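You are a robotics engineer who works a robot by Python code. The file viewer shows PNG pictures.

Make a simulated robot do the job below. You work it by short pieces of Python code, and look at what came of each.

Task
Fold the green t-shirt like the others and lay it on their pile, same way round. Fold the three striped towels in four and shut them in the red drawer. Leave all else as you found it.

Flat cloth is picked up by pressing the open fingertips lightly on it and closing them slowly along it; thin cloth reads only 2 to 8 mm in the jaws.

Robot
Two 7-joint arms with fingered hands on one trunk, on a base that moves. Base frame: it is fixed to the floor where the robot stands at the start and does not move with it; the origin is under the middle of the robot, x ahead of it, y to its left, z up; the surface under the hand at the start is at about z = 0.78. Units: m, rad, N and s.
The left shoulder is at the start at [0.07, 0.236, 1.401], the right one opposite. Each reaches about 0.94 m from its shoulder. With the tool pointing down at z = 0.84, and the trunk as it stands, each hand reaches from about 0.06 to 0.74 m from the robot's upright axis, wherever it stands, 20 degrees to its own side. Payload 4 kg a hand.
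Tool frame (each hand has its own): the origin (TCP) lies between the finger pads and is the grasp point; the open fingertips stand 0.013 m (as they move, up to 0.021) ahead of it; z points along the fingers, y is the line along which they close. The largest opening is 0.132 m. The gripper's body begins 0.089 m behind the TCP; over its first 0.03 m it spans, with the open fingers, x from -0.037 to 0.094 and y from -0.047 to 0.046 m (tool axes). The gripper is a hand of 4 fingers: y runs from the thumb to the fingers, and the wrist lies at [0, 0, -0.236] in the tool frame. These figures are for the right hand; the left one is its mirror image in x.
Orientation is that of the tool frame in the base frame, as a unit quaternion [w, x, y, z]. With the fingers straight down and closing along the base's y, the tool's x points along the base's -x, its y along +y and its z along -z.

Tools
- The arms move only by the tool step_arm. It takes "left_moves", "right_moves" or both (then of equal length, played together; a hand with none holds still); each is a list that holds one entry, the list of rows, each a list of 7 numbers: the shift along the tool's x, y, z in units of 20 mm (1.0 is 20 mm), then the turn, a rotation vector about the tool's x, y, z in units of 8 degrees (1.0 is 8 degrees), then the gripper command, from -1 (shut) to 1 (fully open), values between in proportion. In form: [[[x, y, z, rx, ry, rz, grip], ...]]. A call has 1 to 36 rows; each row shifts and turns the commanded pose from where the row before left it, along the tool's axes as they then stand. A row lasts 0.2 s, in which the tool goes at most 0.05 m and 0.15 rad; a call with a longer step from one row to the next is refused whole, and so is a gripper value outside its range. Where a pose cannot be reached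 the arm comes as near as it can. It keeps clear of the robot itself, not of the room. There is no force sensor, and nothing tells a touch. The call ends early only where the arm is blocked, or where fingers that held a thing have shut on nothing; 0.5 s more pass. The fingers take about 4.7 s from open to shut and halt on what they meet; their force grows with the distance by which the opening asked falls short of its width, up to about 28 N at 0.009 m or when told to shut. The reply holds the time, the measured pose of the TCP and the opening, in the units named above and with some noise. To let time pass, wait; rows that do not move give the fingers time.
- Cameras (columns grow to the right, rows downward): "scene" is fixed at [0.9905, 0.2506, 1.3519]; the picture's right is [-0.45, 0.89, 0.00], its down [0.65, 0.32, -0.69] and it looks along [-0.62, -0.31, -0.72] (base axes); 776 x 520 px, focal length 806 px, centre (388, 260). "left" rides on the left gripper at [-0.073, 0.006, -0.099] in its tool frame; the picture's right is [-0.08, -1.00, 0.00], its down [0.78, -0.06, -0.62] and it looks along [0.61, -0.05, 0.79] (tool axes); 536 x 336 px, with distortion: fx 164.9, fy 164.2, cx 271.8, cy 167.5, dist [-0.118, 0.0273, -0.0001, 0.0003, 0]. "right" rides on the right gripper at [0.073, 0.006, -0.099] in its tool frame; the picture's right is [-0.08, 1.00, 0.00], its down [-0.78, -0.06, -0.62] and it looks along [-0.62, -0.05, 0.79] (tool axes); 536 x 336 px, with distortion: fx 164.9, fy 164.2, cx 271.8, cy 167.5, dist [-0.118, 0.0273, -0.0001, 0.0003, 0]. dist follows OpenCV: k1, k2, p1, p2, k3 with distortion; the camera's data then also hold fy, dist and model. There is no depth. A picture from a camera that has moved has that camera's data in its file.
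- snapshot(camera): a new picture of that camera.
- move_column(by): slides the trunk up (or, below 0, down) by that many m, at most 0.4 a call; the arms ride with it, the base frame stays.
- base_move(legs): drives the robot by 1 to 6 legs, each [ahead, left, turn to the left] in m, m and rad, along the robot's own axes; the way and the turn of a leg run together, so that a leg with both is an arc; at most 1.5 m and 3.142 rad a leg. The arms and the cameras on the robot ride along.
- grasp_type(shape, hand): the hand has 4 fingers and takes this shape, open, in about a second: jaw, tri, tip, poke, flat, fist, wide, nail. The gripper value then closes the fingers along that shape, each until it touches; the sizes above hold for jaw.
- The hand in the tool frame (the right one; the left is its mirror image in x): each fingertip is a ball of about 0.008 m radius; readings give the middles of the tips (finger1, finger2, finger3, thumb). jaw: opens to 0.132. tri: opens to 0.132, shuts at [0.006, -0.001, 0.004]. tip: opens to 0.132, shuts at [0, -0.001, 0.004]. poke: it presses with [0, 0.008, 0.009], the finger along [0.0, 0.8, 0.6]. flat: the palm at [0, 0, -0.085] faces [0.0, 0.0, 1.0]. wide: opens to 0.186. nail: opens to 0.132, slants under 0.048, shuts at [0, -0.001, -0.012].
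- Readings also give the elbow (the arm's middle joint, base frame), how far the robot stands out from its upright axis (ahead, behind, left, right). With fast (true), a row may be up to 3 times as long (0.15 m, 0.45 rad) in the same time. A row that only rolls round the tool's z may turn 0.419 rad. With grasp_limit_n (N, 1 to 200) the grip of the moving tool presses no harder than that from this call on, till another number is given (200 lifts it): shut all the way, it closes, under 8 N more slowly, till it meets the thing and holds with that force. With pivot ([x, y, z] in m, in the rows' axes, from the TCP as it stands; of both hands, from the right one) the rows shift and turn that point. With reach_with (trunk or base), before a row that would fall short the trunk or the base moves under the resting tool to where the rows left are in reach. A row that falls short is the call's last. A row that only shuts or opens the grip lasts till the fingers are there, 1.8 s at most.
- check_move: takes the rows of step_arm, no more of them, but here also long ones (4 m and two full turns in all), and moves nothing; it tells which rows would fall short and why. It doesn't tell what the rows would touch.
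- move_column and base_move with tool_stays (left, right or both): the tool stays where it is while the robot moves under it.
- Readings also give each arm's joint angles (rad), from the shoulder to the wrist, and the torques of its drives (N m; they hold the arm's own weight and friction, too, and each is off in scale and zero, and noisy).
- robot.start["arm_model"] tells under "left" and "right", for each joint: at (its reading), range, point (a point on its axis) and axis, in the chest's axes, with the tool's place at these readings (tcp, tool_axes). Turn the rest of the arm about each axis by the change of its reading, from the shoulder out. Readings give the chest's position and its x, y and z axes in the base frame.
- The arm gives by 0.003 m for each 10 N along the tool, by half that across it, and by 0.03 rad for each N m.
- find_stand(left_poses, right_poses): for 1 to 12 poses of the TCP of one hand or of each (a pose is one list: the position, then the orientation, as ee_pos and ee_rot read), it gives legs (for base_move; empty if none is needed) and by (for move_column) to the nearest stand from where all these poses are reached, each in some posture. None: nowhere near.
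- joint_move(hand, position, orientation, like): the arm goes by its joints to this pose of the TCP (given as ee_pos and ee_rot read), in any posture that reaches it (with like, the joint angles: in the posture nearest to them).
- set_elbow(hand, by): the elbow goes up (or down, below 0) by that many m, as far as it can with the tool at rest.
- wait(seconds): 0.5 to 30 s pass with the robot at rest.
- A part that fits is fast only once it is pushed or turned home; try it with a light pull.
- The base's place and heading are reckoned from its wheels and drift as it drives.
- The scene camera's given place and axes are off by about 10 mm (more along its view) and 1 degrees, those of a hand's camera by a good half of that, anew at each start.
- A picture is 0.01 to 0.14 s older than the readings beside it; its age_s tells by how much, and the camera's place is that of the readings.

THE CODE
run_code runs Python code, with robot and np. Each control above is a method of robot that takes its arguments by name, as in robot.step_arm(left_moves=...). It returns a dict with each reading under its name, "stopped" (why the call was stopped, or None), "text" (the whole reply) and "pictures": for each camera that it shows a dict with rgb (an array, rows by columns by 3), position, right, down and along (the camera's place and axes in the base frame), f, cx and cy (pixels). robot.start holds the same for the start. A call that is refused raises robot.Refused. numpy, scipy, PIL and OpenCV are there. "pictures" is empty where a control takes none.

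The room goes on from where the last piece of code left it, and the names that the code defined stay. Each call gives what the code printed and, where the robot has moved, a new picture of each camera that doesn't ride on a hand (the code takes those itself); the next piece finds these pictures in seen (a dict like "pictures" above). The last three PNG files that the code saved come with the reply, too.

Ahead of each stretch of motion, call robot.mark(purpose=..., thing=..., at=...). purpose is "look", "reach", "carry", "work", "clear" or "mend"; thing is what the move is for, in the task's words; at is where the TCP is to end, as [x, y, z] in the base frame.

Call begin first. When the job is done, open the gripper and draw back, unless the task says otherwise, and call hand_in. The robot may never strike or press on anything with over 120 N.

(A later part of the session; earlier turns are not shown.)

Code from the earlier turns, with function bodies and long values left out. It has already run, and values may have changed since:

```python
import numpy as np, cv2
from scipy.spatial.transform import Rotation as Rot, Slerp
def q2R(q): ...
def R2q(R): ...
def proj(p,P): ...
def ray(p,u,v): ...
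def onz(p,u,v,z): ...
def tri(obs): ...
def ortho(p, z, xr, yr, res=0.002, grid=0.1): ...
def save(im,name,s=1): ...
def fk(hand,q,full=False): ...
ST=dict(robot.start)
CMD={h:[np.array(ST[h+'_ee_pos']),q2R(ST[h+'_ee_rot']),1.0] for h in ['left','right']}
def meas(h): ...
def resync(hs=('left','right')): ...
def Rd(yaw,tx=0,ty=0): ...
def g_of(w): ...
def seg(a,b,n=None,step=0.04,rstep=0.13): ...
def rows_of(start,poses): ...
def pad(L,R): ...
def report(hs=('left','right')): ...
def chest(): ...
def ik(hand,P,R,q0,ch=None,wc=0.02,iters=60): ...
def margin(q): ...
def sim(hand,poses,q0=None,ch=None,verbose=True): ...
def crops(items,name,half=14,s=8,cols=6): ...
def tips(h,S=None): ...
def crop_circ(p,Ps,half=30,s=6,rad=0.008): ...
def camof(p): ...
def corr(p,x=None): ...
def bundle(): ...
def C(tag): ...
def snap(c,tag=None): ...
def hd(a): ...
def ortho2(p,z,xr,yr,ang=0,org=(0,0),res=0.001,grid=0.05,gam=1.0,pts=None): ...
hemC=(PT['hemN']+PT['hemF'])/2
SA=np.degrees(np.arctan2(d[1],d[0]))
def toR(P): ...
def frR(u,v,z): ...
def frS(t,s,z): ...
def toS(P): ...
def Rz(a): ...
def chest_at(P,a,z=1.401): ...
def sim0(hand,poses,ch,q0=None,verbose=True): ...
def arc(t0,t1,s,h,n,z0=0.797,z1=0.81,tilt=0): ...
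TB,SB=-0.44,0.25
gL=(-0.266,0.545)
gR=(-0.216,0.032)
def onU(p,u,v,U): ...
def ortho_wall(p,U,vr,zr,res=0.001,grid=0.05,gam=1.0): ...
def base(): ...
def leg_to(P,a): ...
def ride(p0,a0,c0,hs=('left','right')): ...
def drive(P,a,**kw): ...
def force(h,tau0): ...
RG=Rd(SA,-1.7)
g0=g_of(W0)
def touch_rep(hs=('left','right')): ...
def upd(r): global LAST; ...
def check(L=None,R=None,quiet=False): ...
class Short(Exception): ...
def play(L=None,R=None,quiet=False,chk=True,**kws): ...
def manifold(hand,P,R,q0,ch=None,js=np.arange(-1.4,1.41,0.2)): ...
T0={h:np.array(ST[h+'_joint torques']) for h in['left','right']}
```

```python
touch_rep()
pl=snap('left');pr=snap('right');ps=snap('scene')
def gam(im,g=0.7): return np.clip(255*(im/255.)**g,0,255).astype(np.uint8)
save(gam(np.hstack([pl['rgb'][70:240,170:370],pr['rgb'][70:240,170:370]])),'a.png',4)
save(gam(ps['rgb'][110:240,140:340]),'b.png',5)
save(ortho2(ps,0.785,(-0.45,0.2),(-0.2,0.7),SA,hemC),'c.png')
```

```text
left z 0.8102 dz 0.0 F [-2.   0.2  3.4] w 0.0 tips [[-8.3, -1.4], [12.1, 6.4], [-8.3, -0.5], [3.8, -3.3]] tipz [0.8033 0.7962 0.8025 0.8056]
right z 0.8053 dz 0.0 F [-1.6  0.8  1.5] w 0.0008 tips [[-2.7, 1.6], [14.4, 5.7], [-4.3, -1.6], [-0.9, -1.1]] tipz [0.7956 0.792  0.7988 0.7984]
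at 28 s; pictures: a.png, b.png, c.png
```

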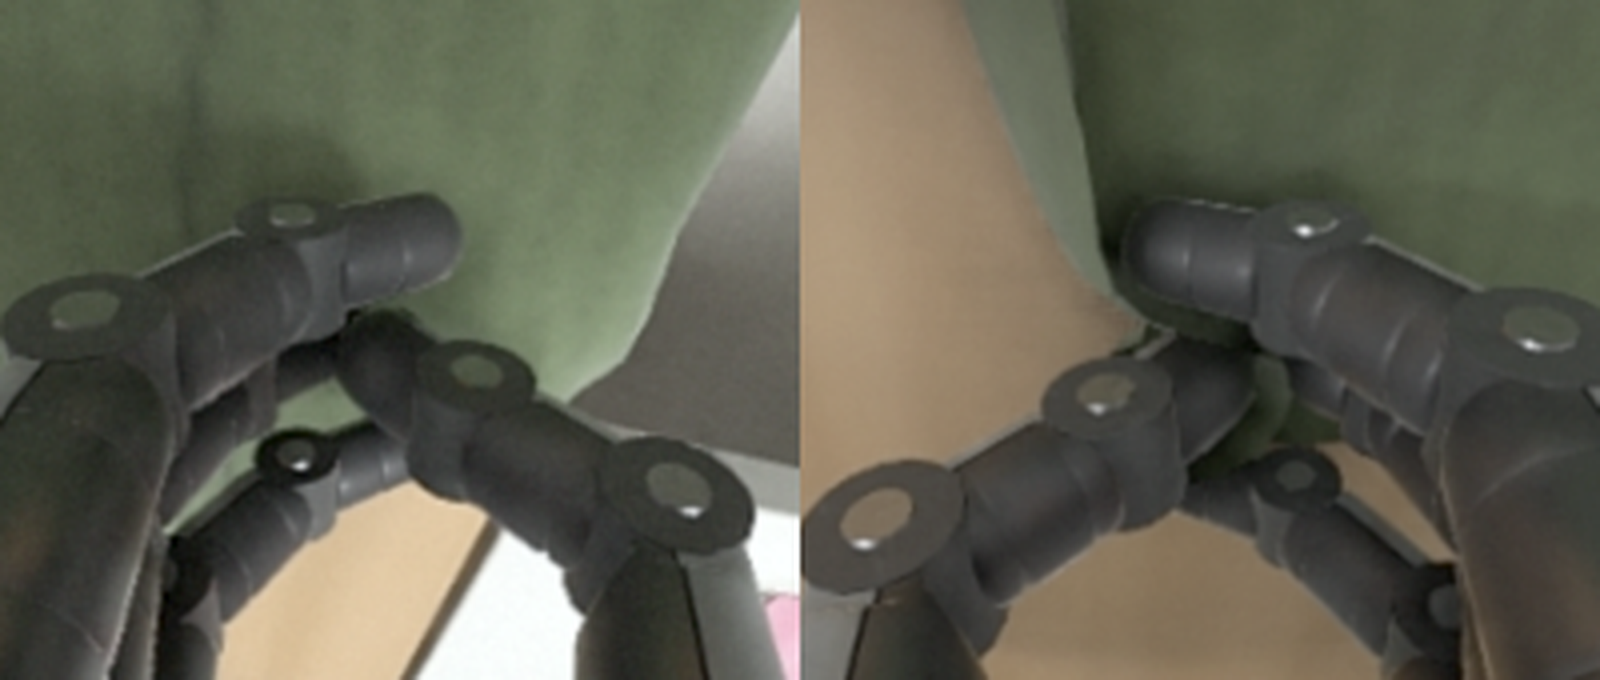

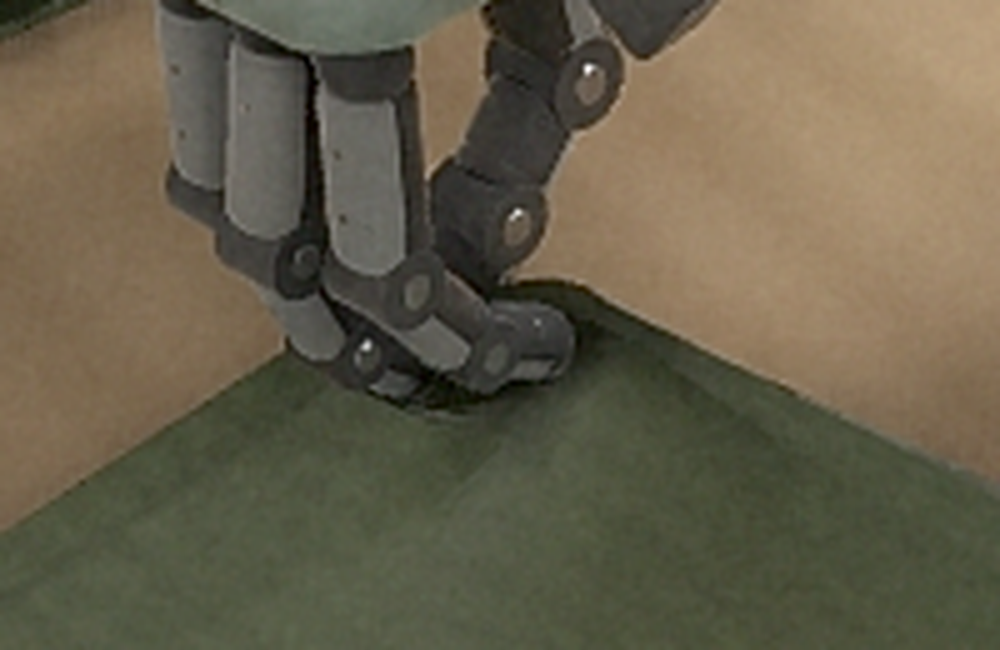

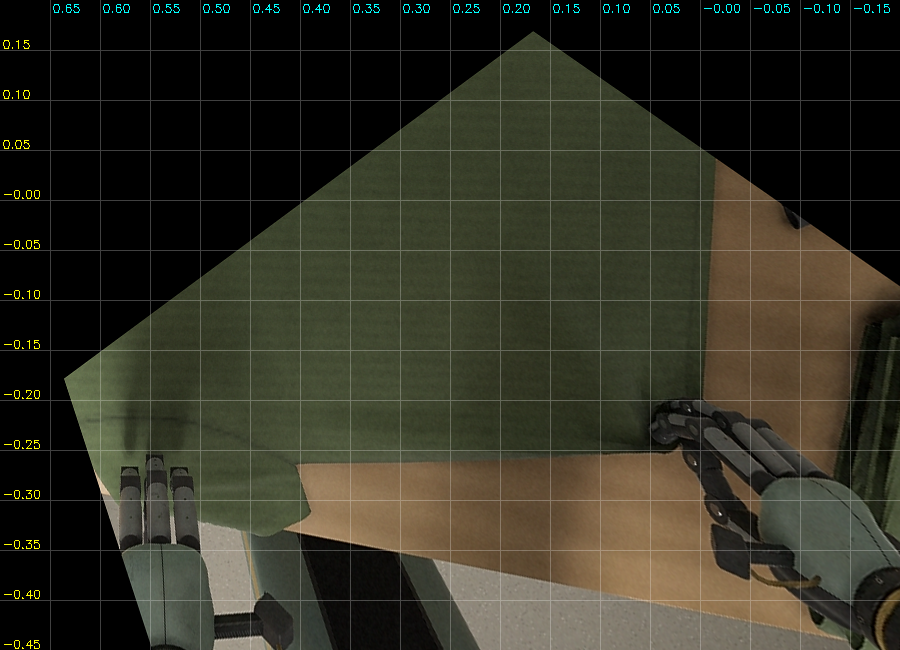

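```python
robot.mark(purpose='mend',thing='green t-shirt, grip the near sleeve anew',at=[float(v) for v in frS(-0.252,0.52,0.794)])
RG2=Rd(SA,-2.0); g1=g_of(0.085)
CMD['left'][2]=-1
Lp=seg(CMD['left'],(frS(-0.252,0.52,0.812),RG2,g1),n=2)
Lp=[(p,R,g1) for p,R,g in Lp]
Lp+=[Lp[-1]]
play(L=Lp); print(ST['left_fingertips'],ST['time'])
T0['left']=np.array(ST['left_joint torques'])
```

```text
left [0.5186 0.2718 0.8122] err mm [-0.3 -0.1  0.2] rot err deg [-0.3  0.1  0.2] w 0.0839 q [-0.82 -0.02  0.02  2.22 -0.03 -1.36  0.01]
[[-0.0234, 0.05, 0.0058], [-0.0001, 0.0509, 0.0055], [0.0223, 0.0499, 0.0048], [-0.0003, -0.0541, 0.0025]] 29.1
at 29 s; pictures: scene
```

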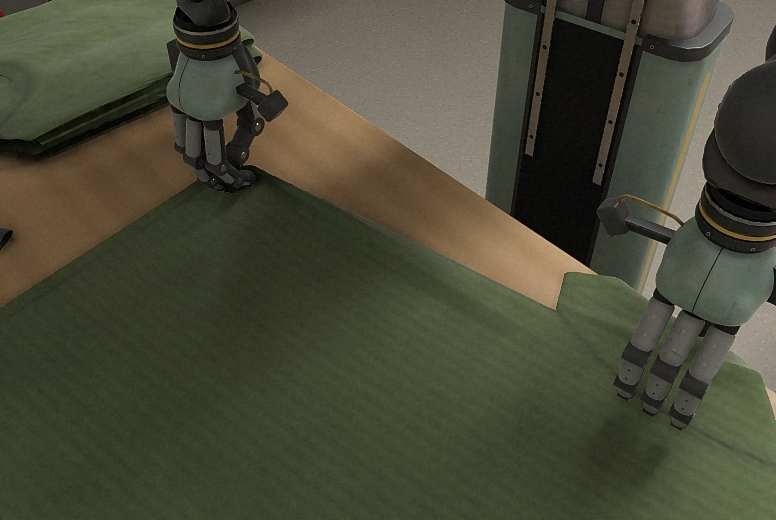

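```python
RG2=Rd(SA,-2.3)
Lp=seg(CMD['left'],(frS(-0.252,0.52,0.794),RG2,g1),n=3)
Lp+=seg(Lp[-1],(frS(-0.232,0.52,0.794),Rd(SA,-3.2),g_of(0.04)),n=9)
play(L=Lp); touch_rep(['left'])
save(gam(snap('left')['rgb'][40:260,120:420]),'a.png',4)
```

```text
left [0.5368 0.2684 0.7957] err mm [-1.8 -0.3  1.7] rot err deg [-0.   0.4  0.1] w 0.0384 q [-0.76 -0.    0.    2.15 -0.02 -1.34  0.02]
left z 0.7957 dz 1.7 F [-5.3  0.7  8.5] w 0.0384 tips [[26.0, 4.9], [26.0, 5.0], [26.4, 4.3], [-25.7, 2.1]] tipz [0.7841 0.784  0.7846 0.7844]
at 32 s; pictures: scene, a.png
```

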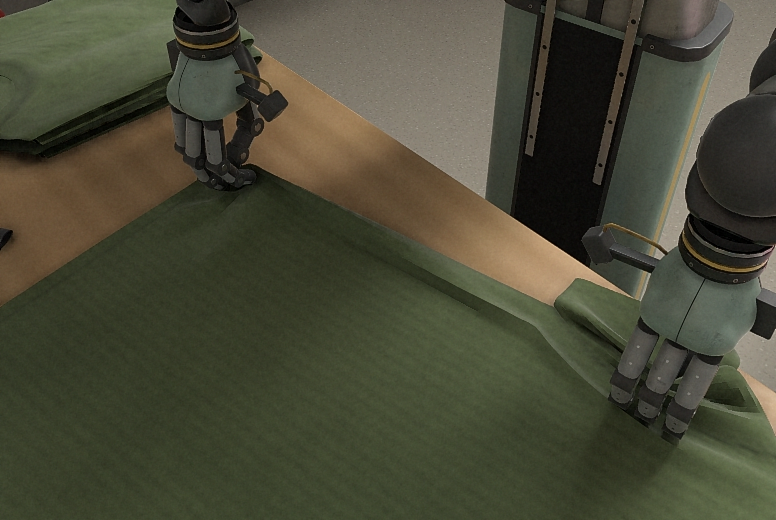

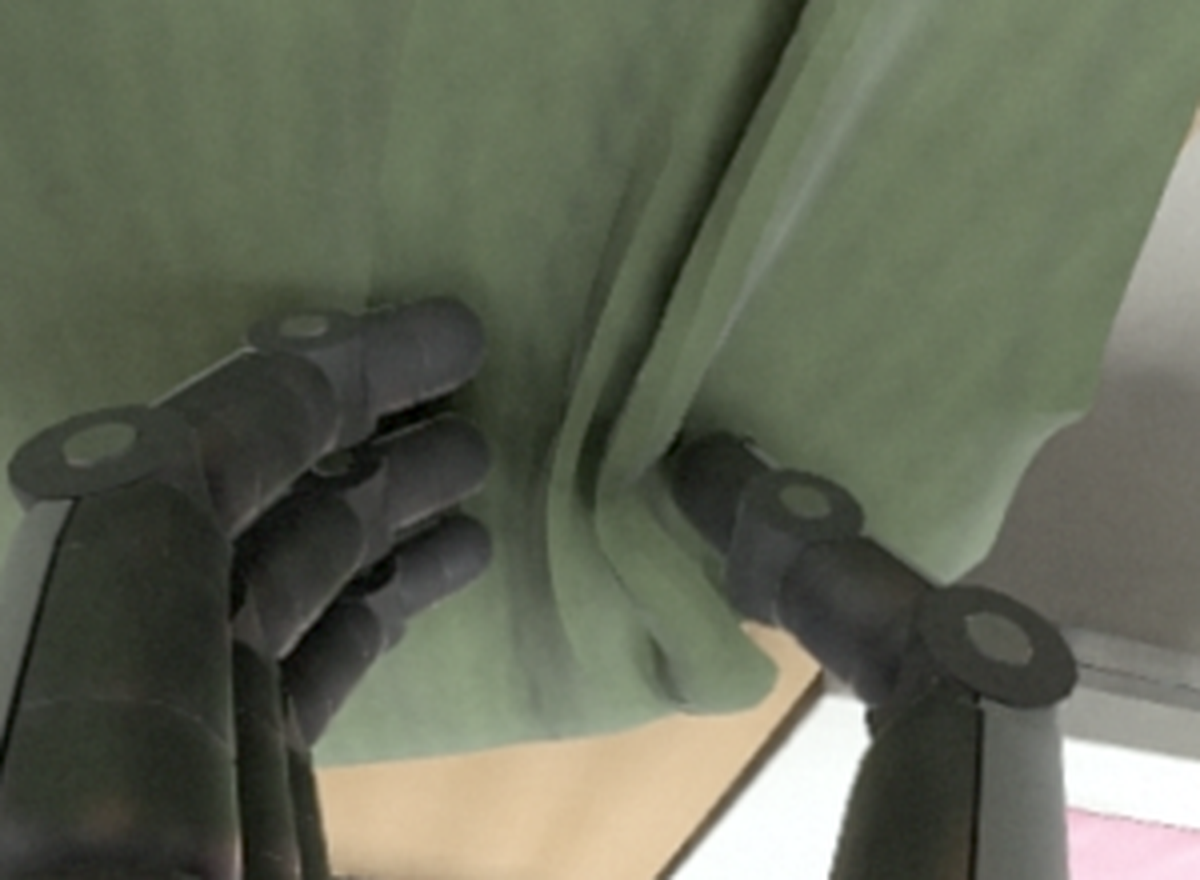

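```python
Lp=seg(CMD['left'],(frS(-0.225,0.52,0.7945),Rd(SA,-3.2),-1),n=8)
play(L=Lp); touch_rep(['left'])
robot.mark(purpose='work',thing='green t-shirt, fold the near side in',at=[float(v) for v in frS(-0.04,gR[1],0.81)])
try:
    play(seg(CMD['left'],(frS(-0.205,0.52,0.865),RG,-1),n=4),seg(CMD['right'],(frS(-0.19,gR[1],0.855),RG,-1),n=4))
except Short: pass
touch_rep()
save(gam(np.hstack([snap('left')['rgb'],snap('right')['rgb']])),'a.png',1.6)
```

```text
left [0.5448 0.2674 0.7951] err mm [-0.7 -0.1  0.6] rot err deg [-0.1  0.   0.1] w 0.0088 q [-0.74 -0.    0.    2.14 -0.02 -1.34  0.02]
left z 0.7951 dz 0.6 F [-2.6 -0.7  5.8] w 0.0088 tips [[4.0, 0.8], [14.0, 4.7], [3.9, 1.8], [-4.4, -1.2]] tipz [0.7866 0.7832 0.7855 0.7881]
left [0.5651 0.2644 0.8647] err mm [-0.1  0.2 -0.3] rot err deg [-0.1  0.2  0.1] w 0.0052 q [-0.69 -0.02  0.01  2.31 -0.02 -1.6   0.  ]
right [ 0.5006 -0.2187  0.8553] err mm [0.5 0.9 0.3] rot err deg [-0.1  0.2  0.3] w 0.0 q [-0.62  0.05 -0.05  2.26  0.31 -1.61 -0.24]
left z 0.8647 dz -0.3 F [-4.4 -0.1  2.5] w 0.0052 tips [[2.9, 2.3], [16.2, 6.0], [3.2, 0.2], [-3.1, -0.1]] tipz [0.8545 0.8511 0.8565 0.8567]
right z 0.8553 dz 0.3 F [-3.1  2.3  2. ] w 0.0 tips [[-4.4, -0.7], [15.1, 7.3], [-7.2, -1.0], [0.0, -0.9]] tipz [0.8478 0.8404 0.8482 0.8482]
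at 37 s; pictures: scene, a.png
```

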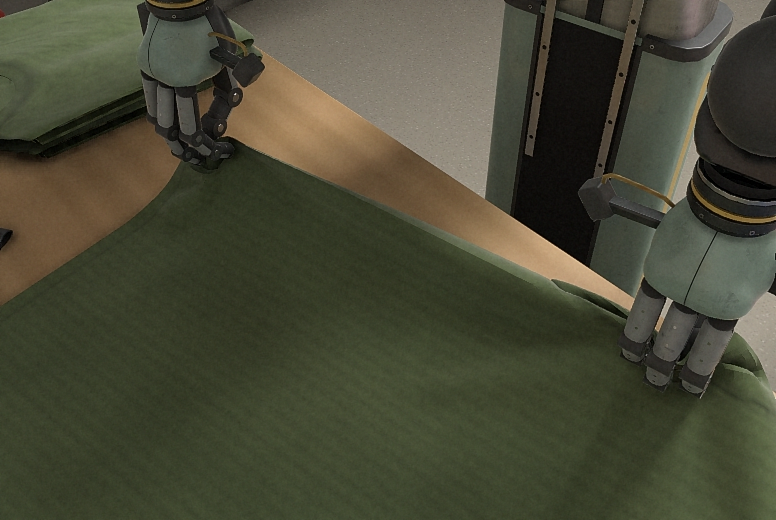

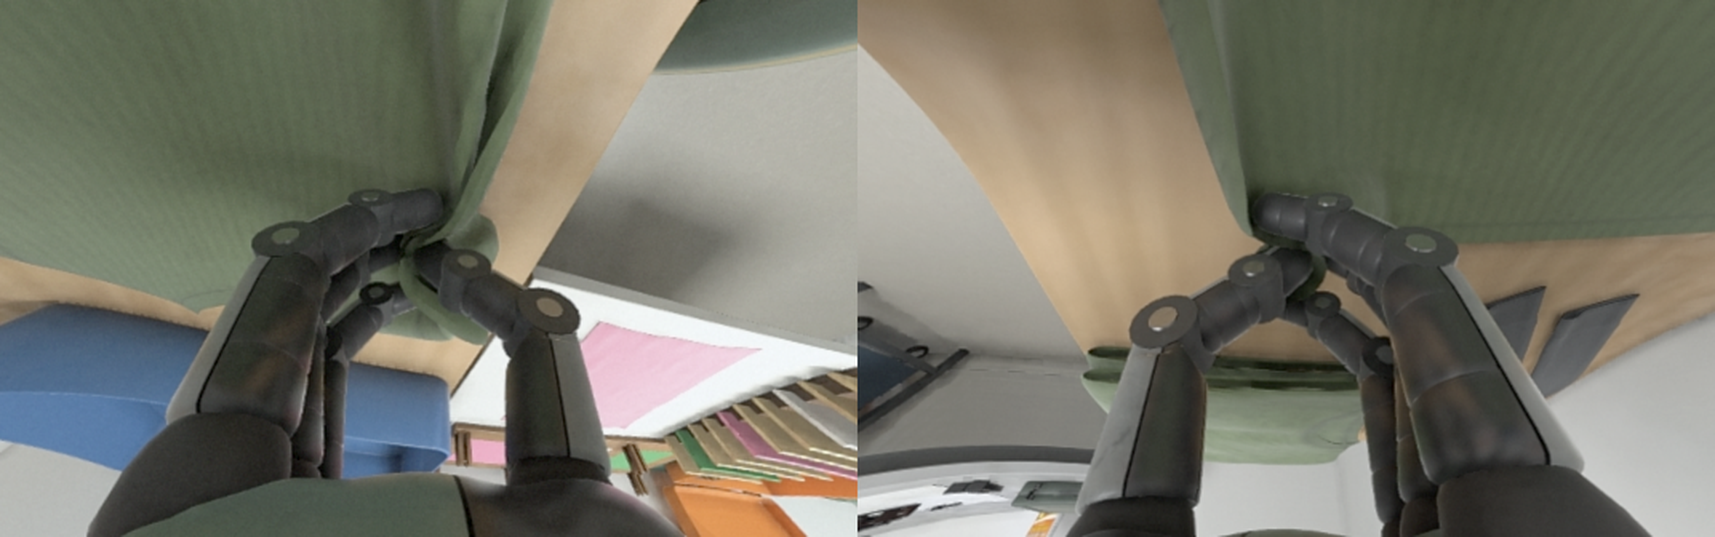

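```python
from scipy.interpolate import CubicSpline, PchipInterpolator
def spline(start,ways,n,ease=True):
    """ways: list of (p,R,g); smooth path through them, n rows, even speed"""
    W=[tuple(start)]+list(ways); P=np.array([w[0] for w in W],float)
    d=np.linalg.norm(np.diff(P,axis=0),axis=1)+np.array([0.12*np.linalg.norm(Rot.from_matrix(W[i][1].T@W[i+1][1]).as_rotvec()) for i in range(len(W)-1)])+1e-4
    s=np.r_[0,np.cumsum(d)]; s/=s[-1]
    cs=PchipInterpolator(s,P); sl=Slerp(s,Rot.from_matrix([w[1] for w in W]))
    ts=np.arange(1,n+1)/n
    if ease: ts=0.5*ts+0.5*(0.5-0.5*np.cos(np.pi*ts))
    ts=np.clip(ts,0,1)
    return [(cs(t),sl(t).as_matrix(),float(np.interp(t,s,[w[2] for w in W]))) for t in ts]
Lp=spline(CMD['left'],[(frS(-0.14,0.52,0.872),RG,-1),(frS(-0.09,0.52,0.85),RG,-1),(frS(-0.065,0.52,0.818),RG,-1)],9)
Rp=spline(CMD['right'],[(frS(-0.13,0.028,0.868),RG,-1),(frS(-0.08,0.025,0.848),RG,-1),(frS(-0.055,0.024,0.814),RG,-1)],9)
try: play(Lp,Rp)
except Short: pass
save(gam(np.hstack([snap('left')['rgb'],snap('right')['rgb']])),'a.png',1.6)
save(ortho2(snap('scene'),0.79,(-0.35,0.2),(-0.2,0.7),SA,hemC,gam=0.7),'c.png')
```

```text
left [0.7037 0.2408 0.8179] err mm [ 0.4 -0.5 -0.1] rot err deg [-0.2  0.2  0.1] w 0.0044 q [-0.25 -0.01  0.01  1.9  -0.01 -1.62  0.01]
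right [ 0.6328 -0.2489  0.8139] err mm [ 0.9  0.7 -0.1] rot err deg [ 0.1 -0.1  0.3] w 0.0 q [-0.22  0.01  0.    1.86  0.27 -1.61 -0.28]
at 41 s; pictures: scene, a.png, c.png
```

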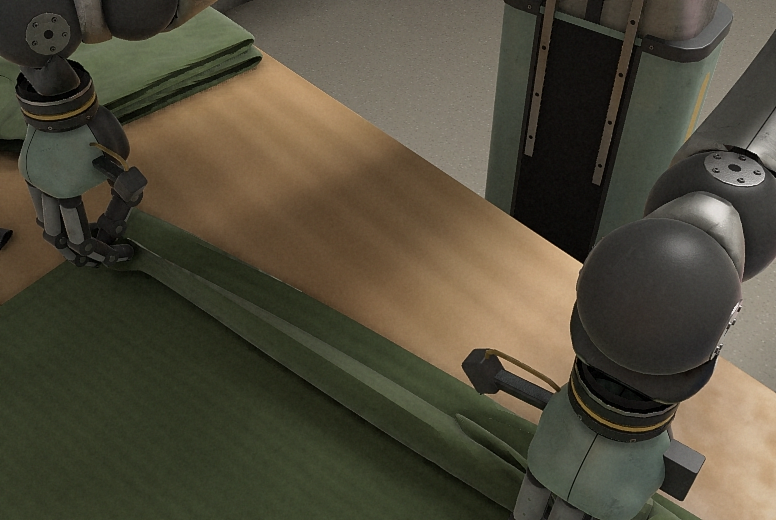

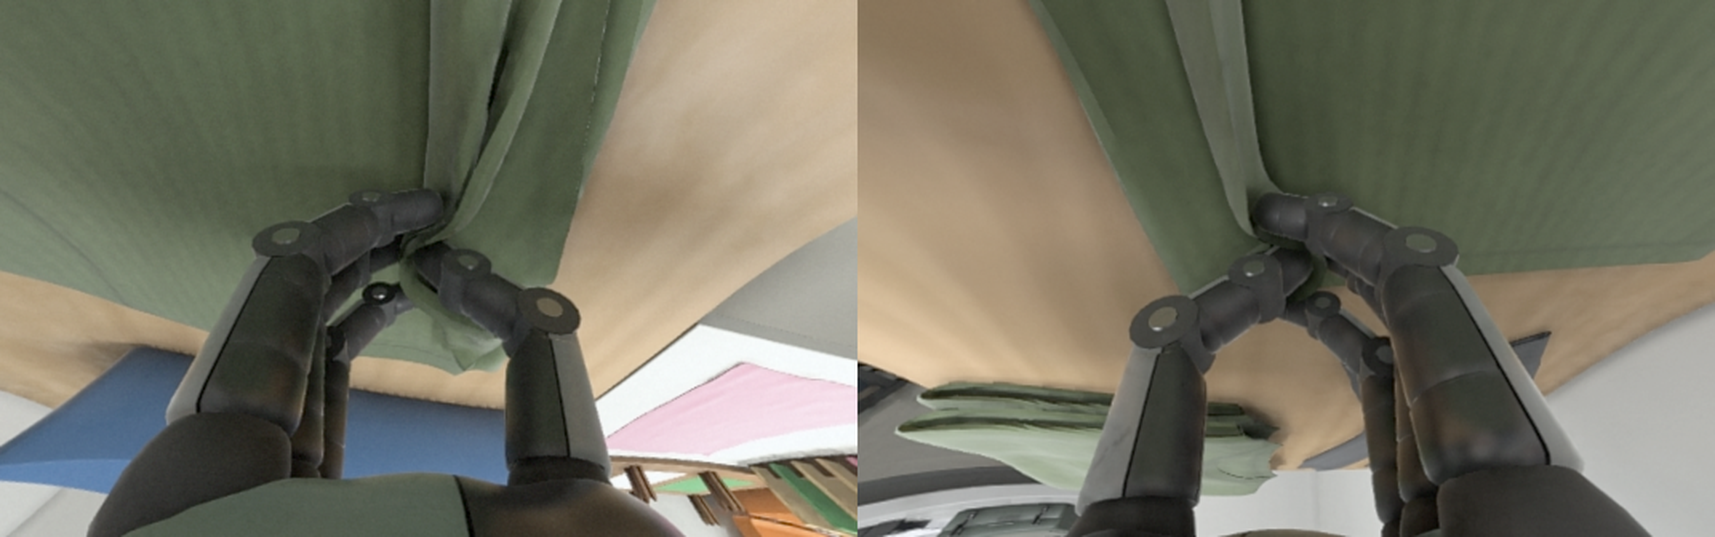

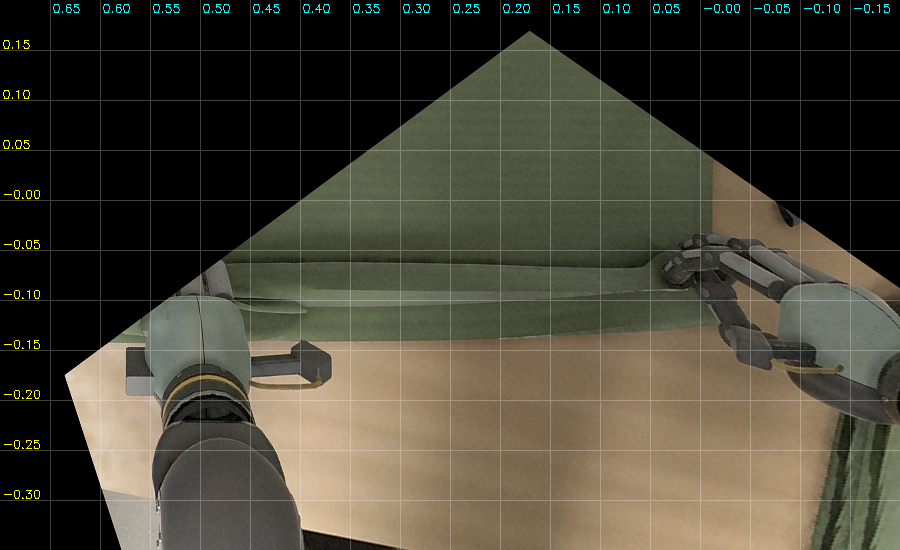

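```python
robot.mark(purpose='clear',thing='green t-shirt, near side laid flat',at=[float(v) for v in frS(0.06,0.03,0.86)])
gh=g_of(0.05)
Rp=seg(CMD['right'],(frS(-0.064,0.024,0.807),RG,-1),n=2)
Lp=seg(CMD['left'],(frS(-0.065,0.52,0.811),RG,-1),n=2)
Rp+=seg(Rp[-1],(frS(-0.04,0.024,0.807),RG,gh),n=4); Lp+=seg(Lp[-1],(frS(-0.04,0.52,0.811),RG,gh),n=4)
Rp+=spline(Rp[-1],[(frS(0.02,0.026,0.807),RG,gh),(frS(0.06,0.03,0.86),RG,gh)],9)
Lp+=spline(Lp[-1],[(frS(0.06,0.52,0.809),RG,gh),(frS(0.10,0.52,0.87),RG,gh)],9)
try: play(Lp,Rp)
except Short: pass
pl=snap('left');pr=snap('right')
save(gam(np.hstack([pl['rgb'],pr['rgb']])),'a.png',1.6)
save(np.hstack([ortho2(pl,0.79,(-0.3,0.42),(0.3,0.8),SA,hemC,gam=0.7),ortho2(pr,0.79,(-0.3,0.42),(-0.2,0.3),SA,hemC,gam=0.7)]),'b.png')
save(ortho2(snap('scene'),0.79,(-0.35,0.2),(-0.2,0.7),SA,hemC,gam=0.7),'c.png')
```

```text
left [0.8663 0.2147 0.8698] err mm [ 0.2  0.4 -0.2] rot err deg [-0.2  0.2  0.1] w 0.0488 q [ 0.23 -0.    0.01  1.54 -0.01 -1.73  0.  ]
right [ 0.7464 -0.262   0.8594] err mm [ 0.1  0.6 -0.6] rot err deg [ 0.1 -0.1  0.3] w 0.0493 q [ 0.11  0.04 -0.04  1.65  0.26 -1.73 -0.22]
at 45 s; pictures: scene, a.png, b.png, c.png
```

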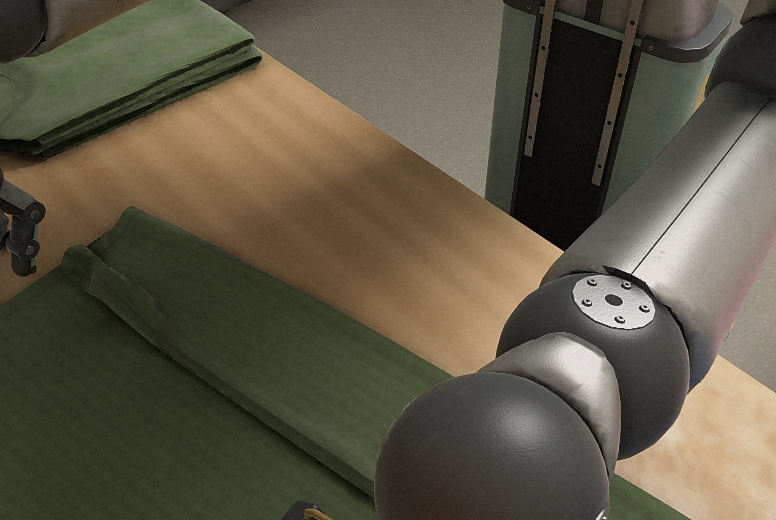

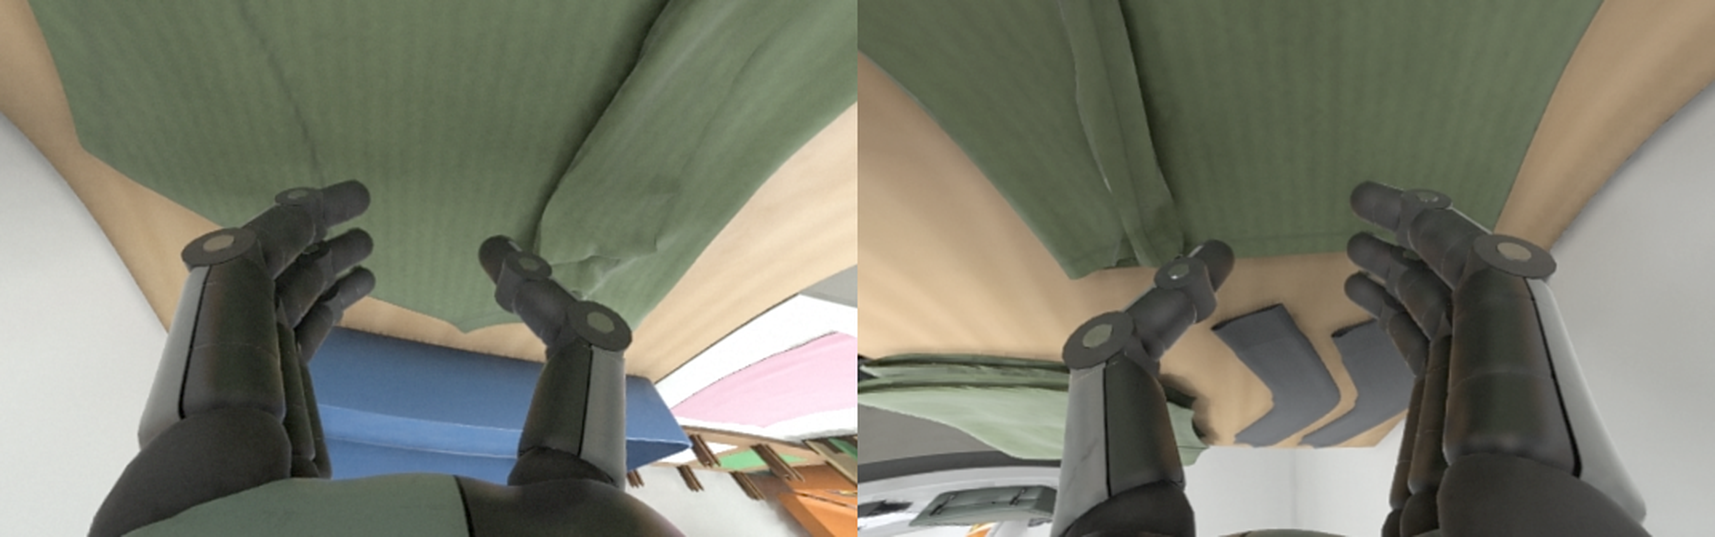

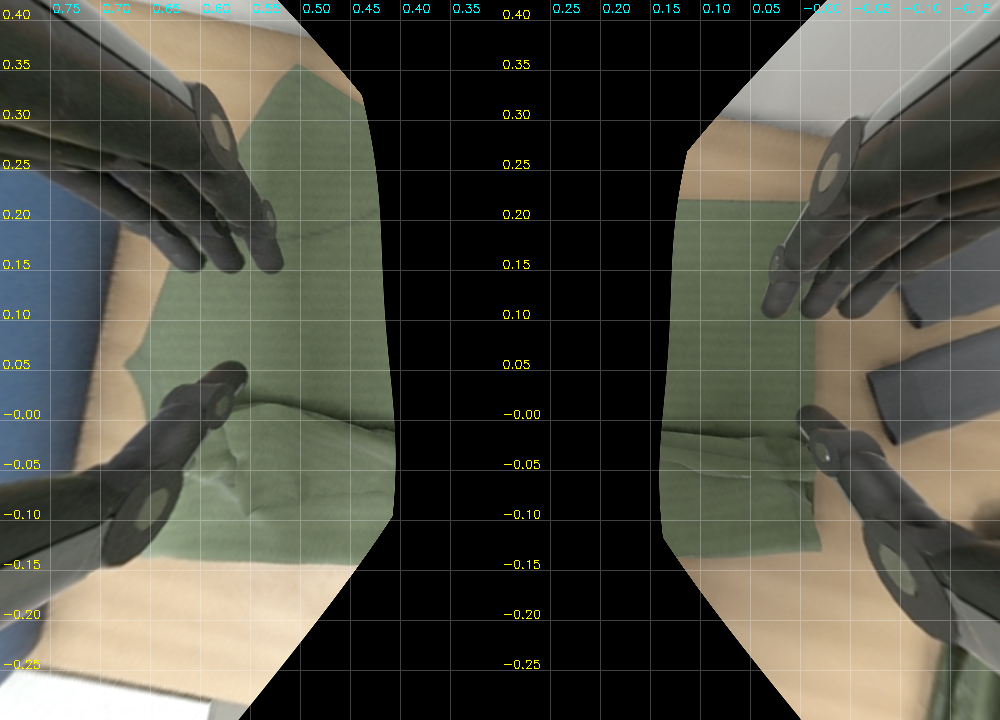

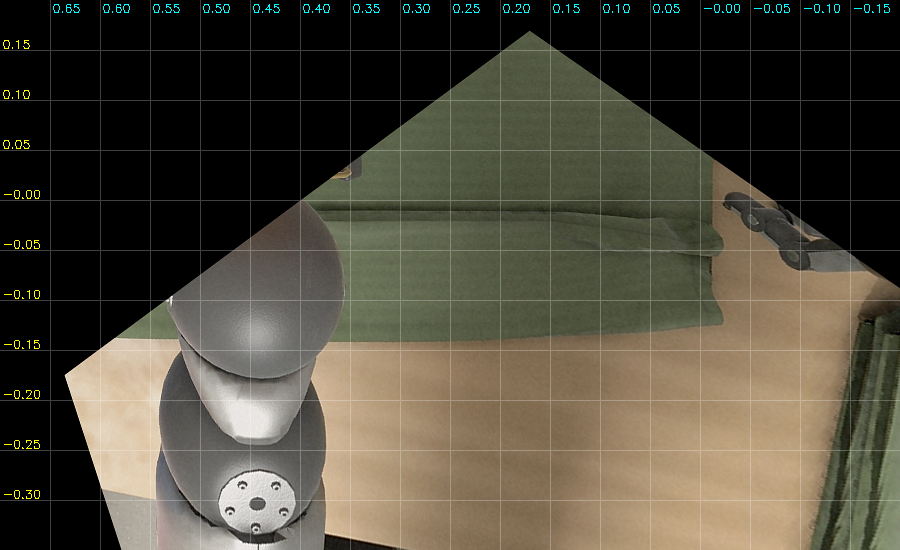

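```python
p=C('left1')
print('bracket',toR(onU(p,87,157,1.035)))
for U in(0.93,0.96,0.99):
    print(U,[toR(onU(p,u,v,U)).tolist() for u,v in[(78,152),(40,115),(2,92),(159,38),(168,110),(2,10)]])
save(ortho_wall(C('left1'),0.96,(-0.1,1.2),(0.75,1.7)),'a.png')
save(ortho_wall(C('right1'),0.96,(-0.9,0.5),(0.75,1.7)),'b.png')
```

```text
bracket [1.035 0.85  1.344]
0.93 [[0.93, 0.72, 1.333], [0.93, 0.603, 1.331], [0.93, 0.559, 1.337], [0.93, 0.454, 1.082], [0.93, 0.658, 1.083], [0.93, 0.451, 1.265]]
0.96 [[0.96, 0.748, 1.339], [0.96, 0.624, 1.337], [0.96, 0.577, 1.343], [0.96, 0.465, 1.071], [0.96, 0.683, 1.073], [0.96, 0.461, 1.267]]
0.99 [[0.99, 0.776, 1.344], [0.99, 0.645, 1.342], [0.99, 0.595, 1.349], [0.99, 0.476, 1.061], [0.99, 0.707, 1.062], [0.99, 0.472, 1.268]]
at 45 s; pictures: a.png, b.png
```

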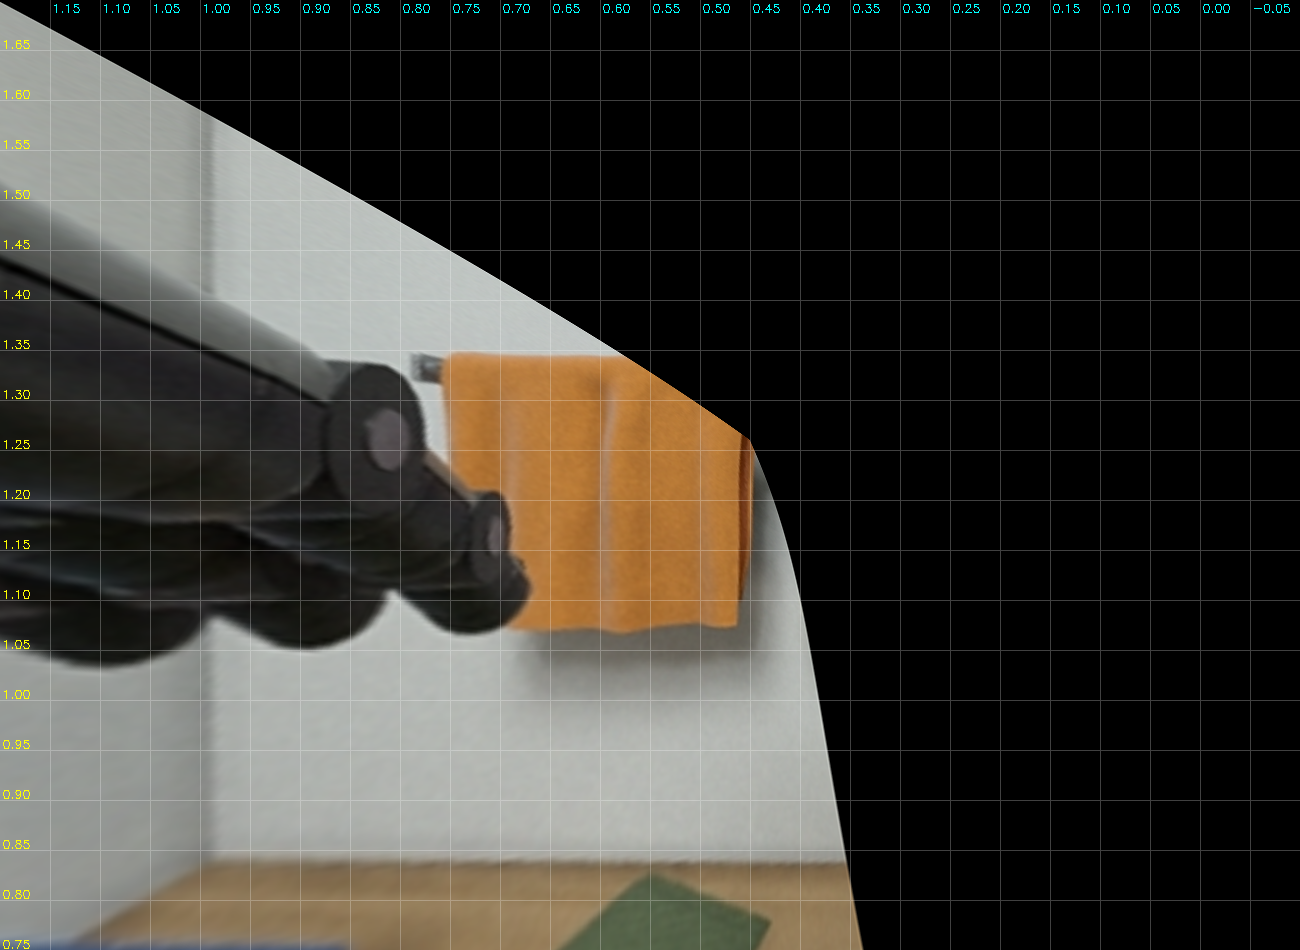

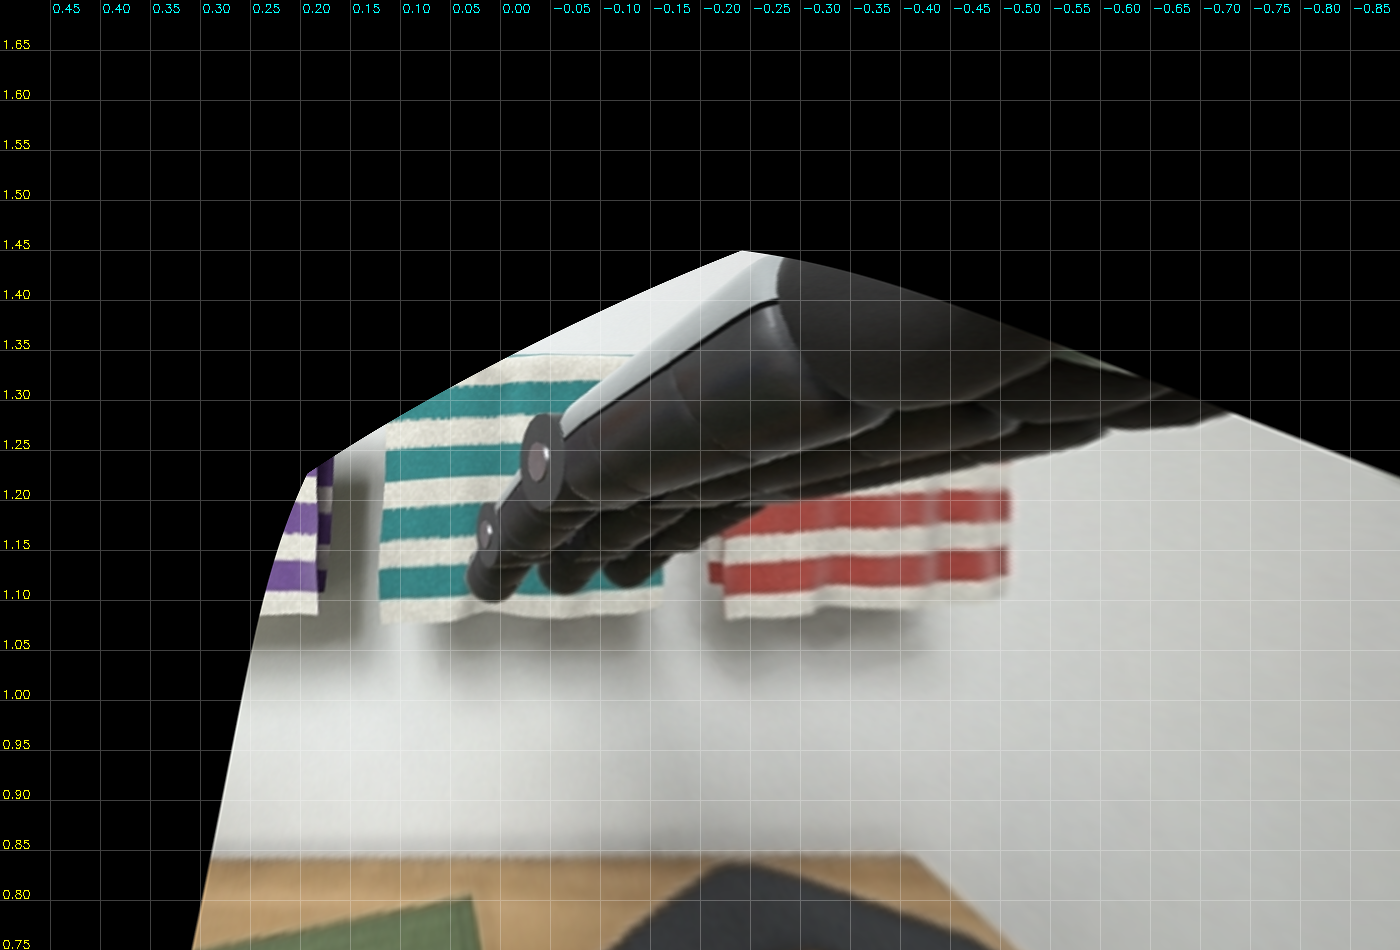

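```python
robot.mark(purpose='reach',thing='green t-shirt, far sleeve and hem corner',at=[float(v) for v in frS(0.29,0.497,0.795)])
drive(frS(-0.36,0.285,0),SA); resync()
pl=snap('left');pr=snap('right')
save(np.hstack([ortho2(pl,0.785,(-0.2,0.42),(0.3,0.8),SA,hemC,gam=0.7),ortho2(pr,0.785,(-0.2,0.42),(-0.2,0.3),SA,hemC,gam=0.7)]),'b.png')
save(gam(np.hstack([pl['rgb'],pr['rgb']])),'a.png',1.6)
```

```text
STOPPED stopped in leg 1: the robot was blocked (the scanner: something stands in the base's way); the commanded pose is now the measured one
base [0.303 0.184 0.   ] -9.28 wanted [0.329 0.187 0.   ] -9.43
left [0.9272 0.2058 0.8691] err mm [-0.8 -3.8 -0.9] rot err deg [-0.2  0.2 -0.4] w 0.0488 q [ 0.23 -0.    0.01  1.53 -0.01 -1.73  0.  ]
right [ 0.8089 -0.2713  0.8599] err mm [-3.2 -3.1 -0.1] rot err deg [ 0.  -0.2 -0. ] w 0.0493 q [ 0.12  0.04 -0.04  1.65  0.26 -1.73 -0.22]
at 48 s; pictures: scene, b.png, a.png
```

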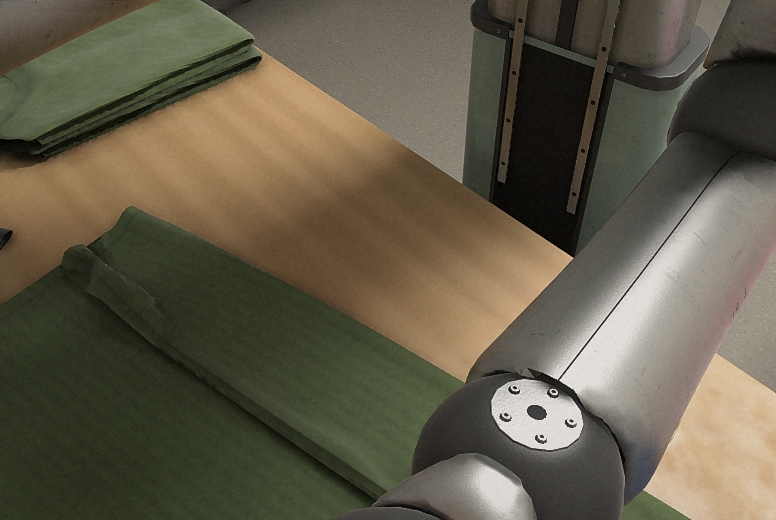

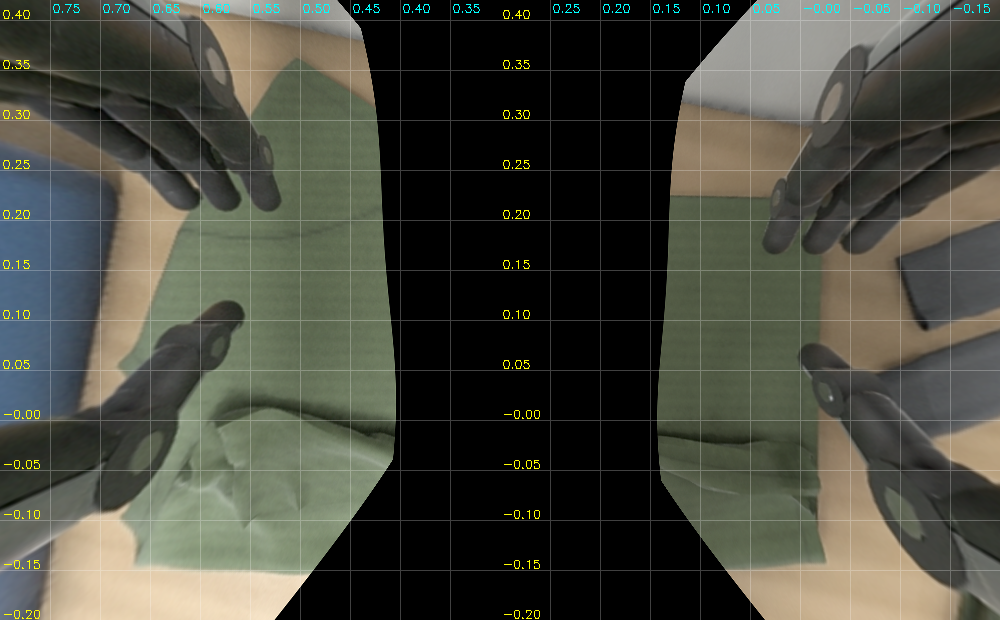

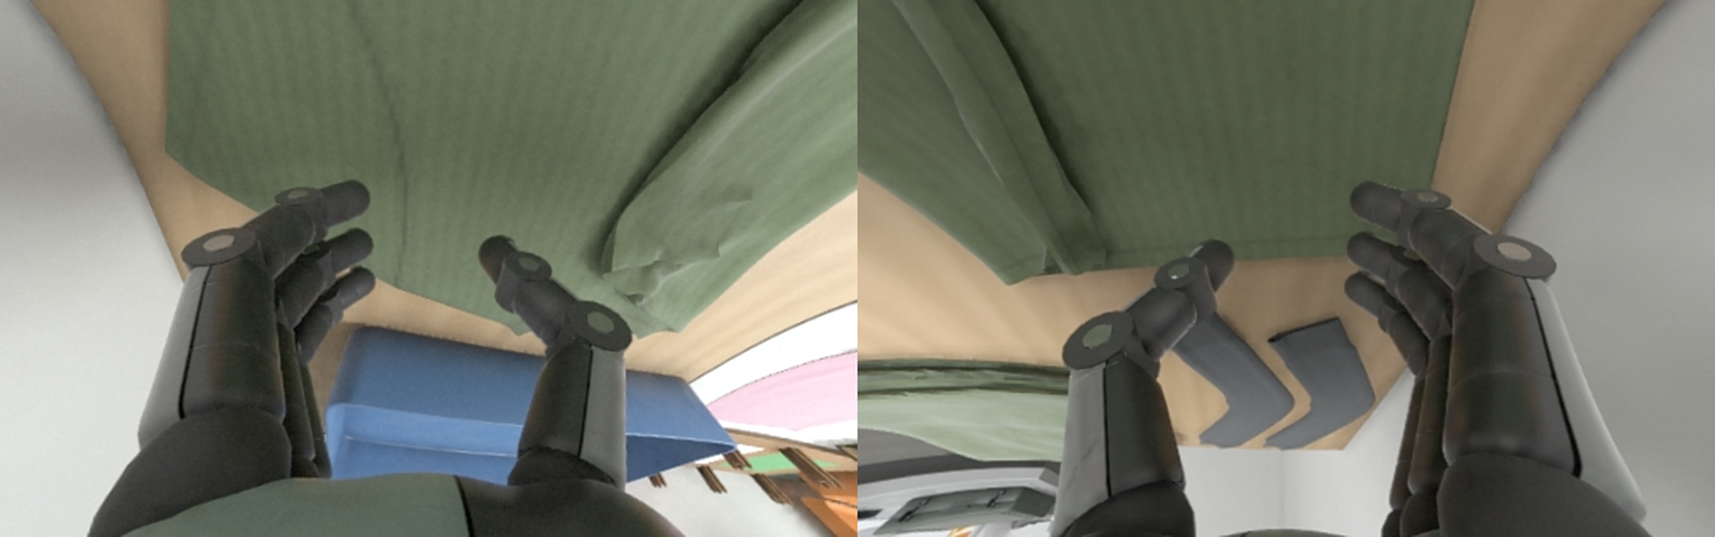

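```python
def column(by,**kw):
    z0=ST['chest position'][2]; r=robot.move_column(by=by,**kw); upd(r)
    if r['stopped']: print('STOPPED',r['stopped'])
    for h in('left','right'):
        if kw.get('tool_stays') not in(h,'both'): CMD[h][0]=CMD[h][0]+[0,0,ST['chest position'][2]-z0]
    print('chest',ST['chest position']); return r
column(-0.05); resync()
gl=g_of(0.06); gr=g_of(0.052); R3=Rd(SA,-2.8); R4=Rd(SA,-4.0)
fL=(0.296,0.497); fR=(0.190,0.016)
Lp=spline(CMD['left'],[(frS(fL[0]-0.004,fL[1],0.812),R3,gl)],6)+seg((frS(fL[0]-0.004,fL[1],0.812),R3,gl),(frS(*fL,0.794),R3,gl),n=3)
Rp=spline(CMD['right'],[(frS(fR[0]-0.002,fR[1],0.812),R3,gr)],6)+seg((frS(fR[0]-0.002,fR[1],0.812),R3,gr),(frS(*fR,0.794),R3,gr),n=3)
T0={h:np.array(ST[h+'_joint torques']) for h in['left','right']}
play(Lp,Rp); touch_rep()
save(gam(np.hstack([snap('left')['rgb'],snap('right')['rgb']])),'a.png',1.6)
```

```text
chest [0.3528, 0.0609, 1.3509]
left [1.0567 0.1592 0.7985] err mm [ 1.  -0.3  4.5] rot err deg [-0.2  0.3  0.1] w 0.0602 q [ 0.7  -0.03 -0.03  0.77  0.   -1.42  0.03]
right [ 0.872  -0.2975  0.7972] err mm [-0.3  0.2  3.2] rot err deg [-0.   0.1 -0.1] w 0.0517 q [ 0.3   0.02  0.02  1.36  0.22 -1.62 -0.24]
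left z 0.7985 dz 4.5 F [-3.8  1.1  2.5] w 0.0602 tips [[38.0, 5.4], [38.2, 4.6], [37.5, 4.5], [-40.6, 3.1]] tipz [0.7869 0.7876 0.7876 0.7856]
right z 0.7972 dz 3.2 F [-5.7  0.5  6.5] w 0.0517 tips [[34.3, 5.3], [33.3, 5.3], [32.6, 4.7], [-36.1, 3.0]] tipz [0.7855 0.7855 0.786  0.7845]
at 52 s; pictures: scene, a.png
```

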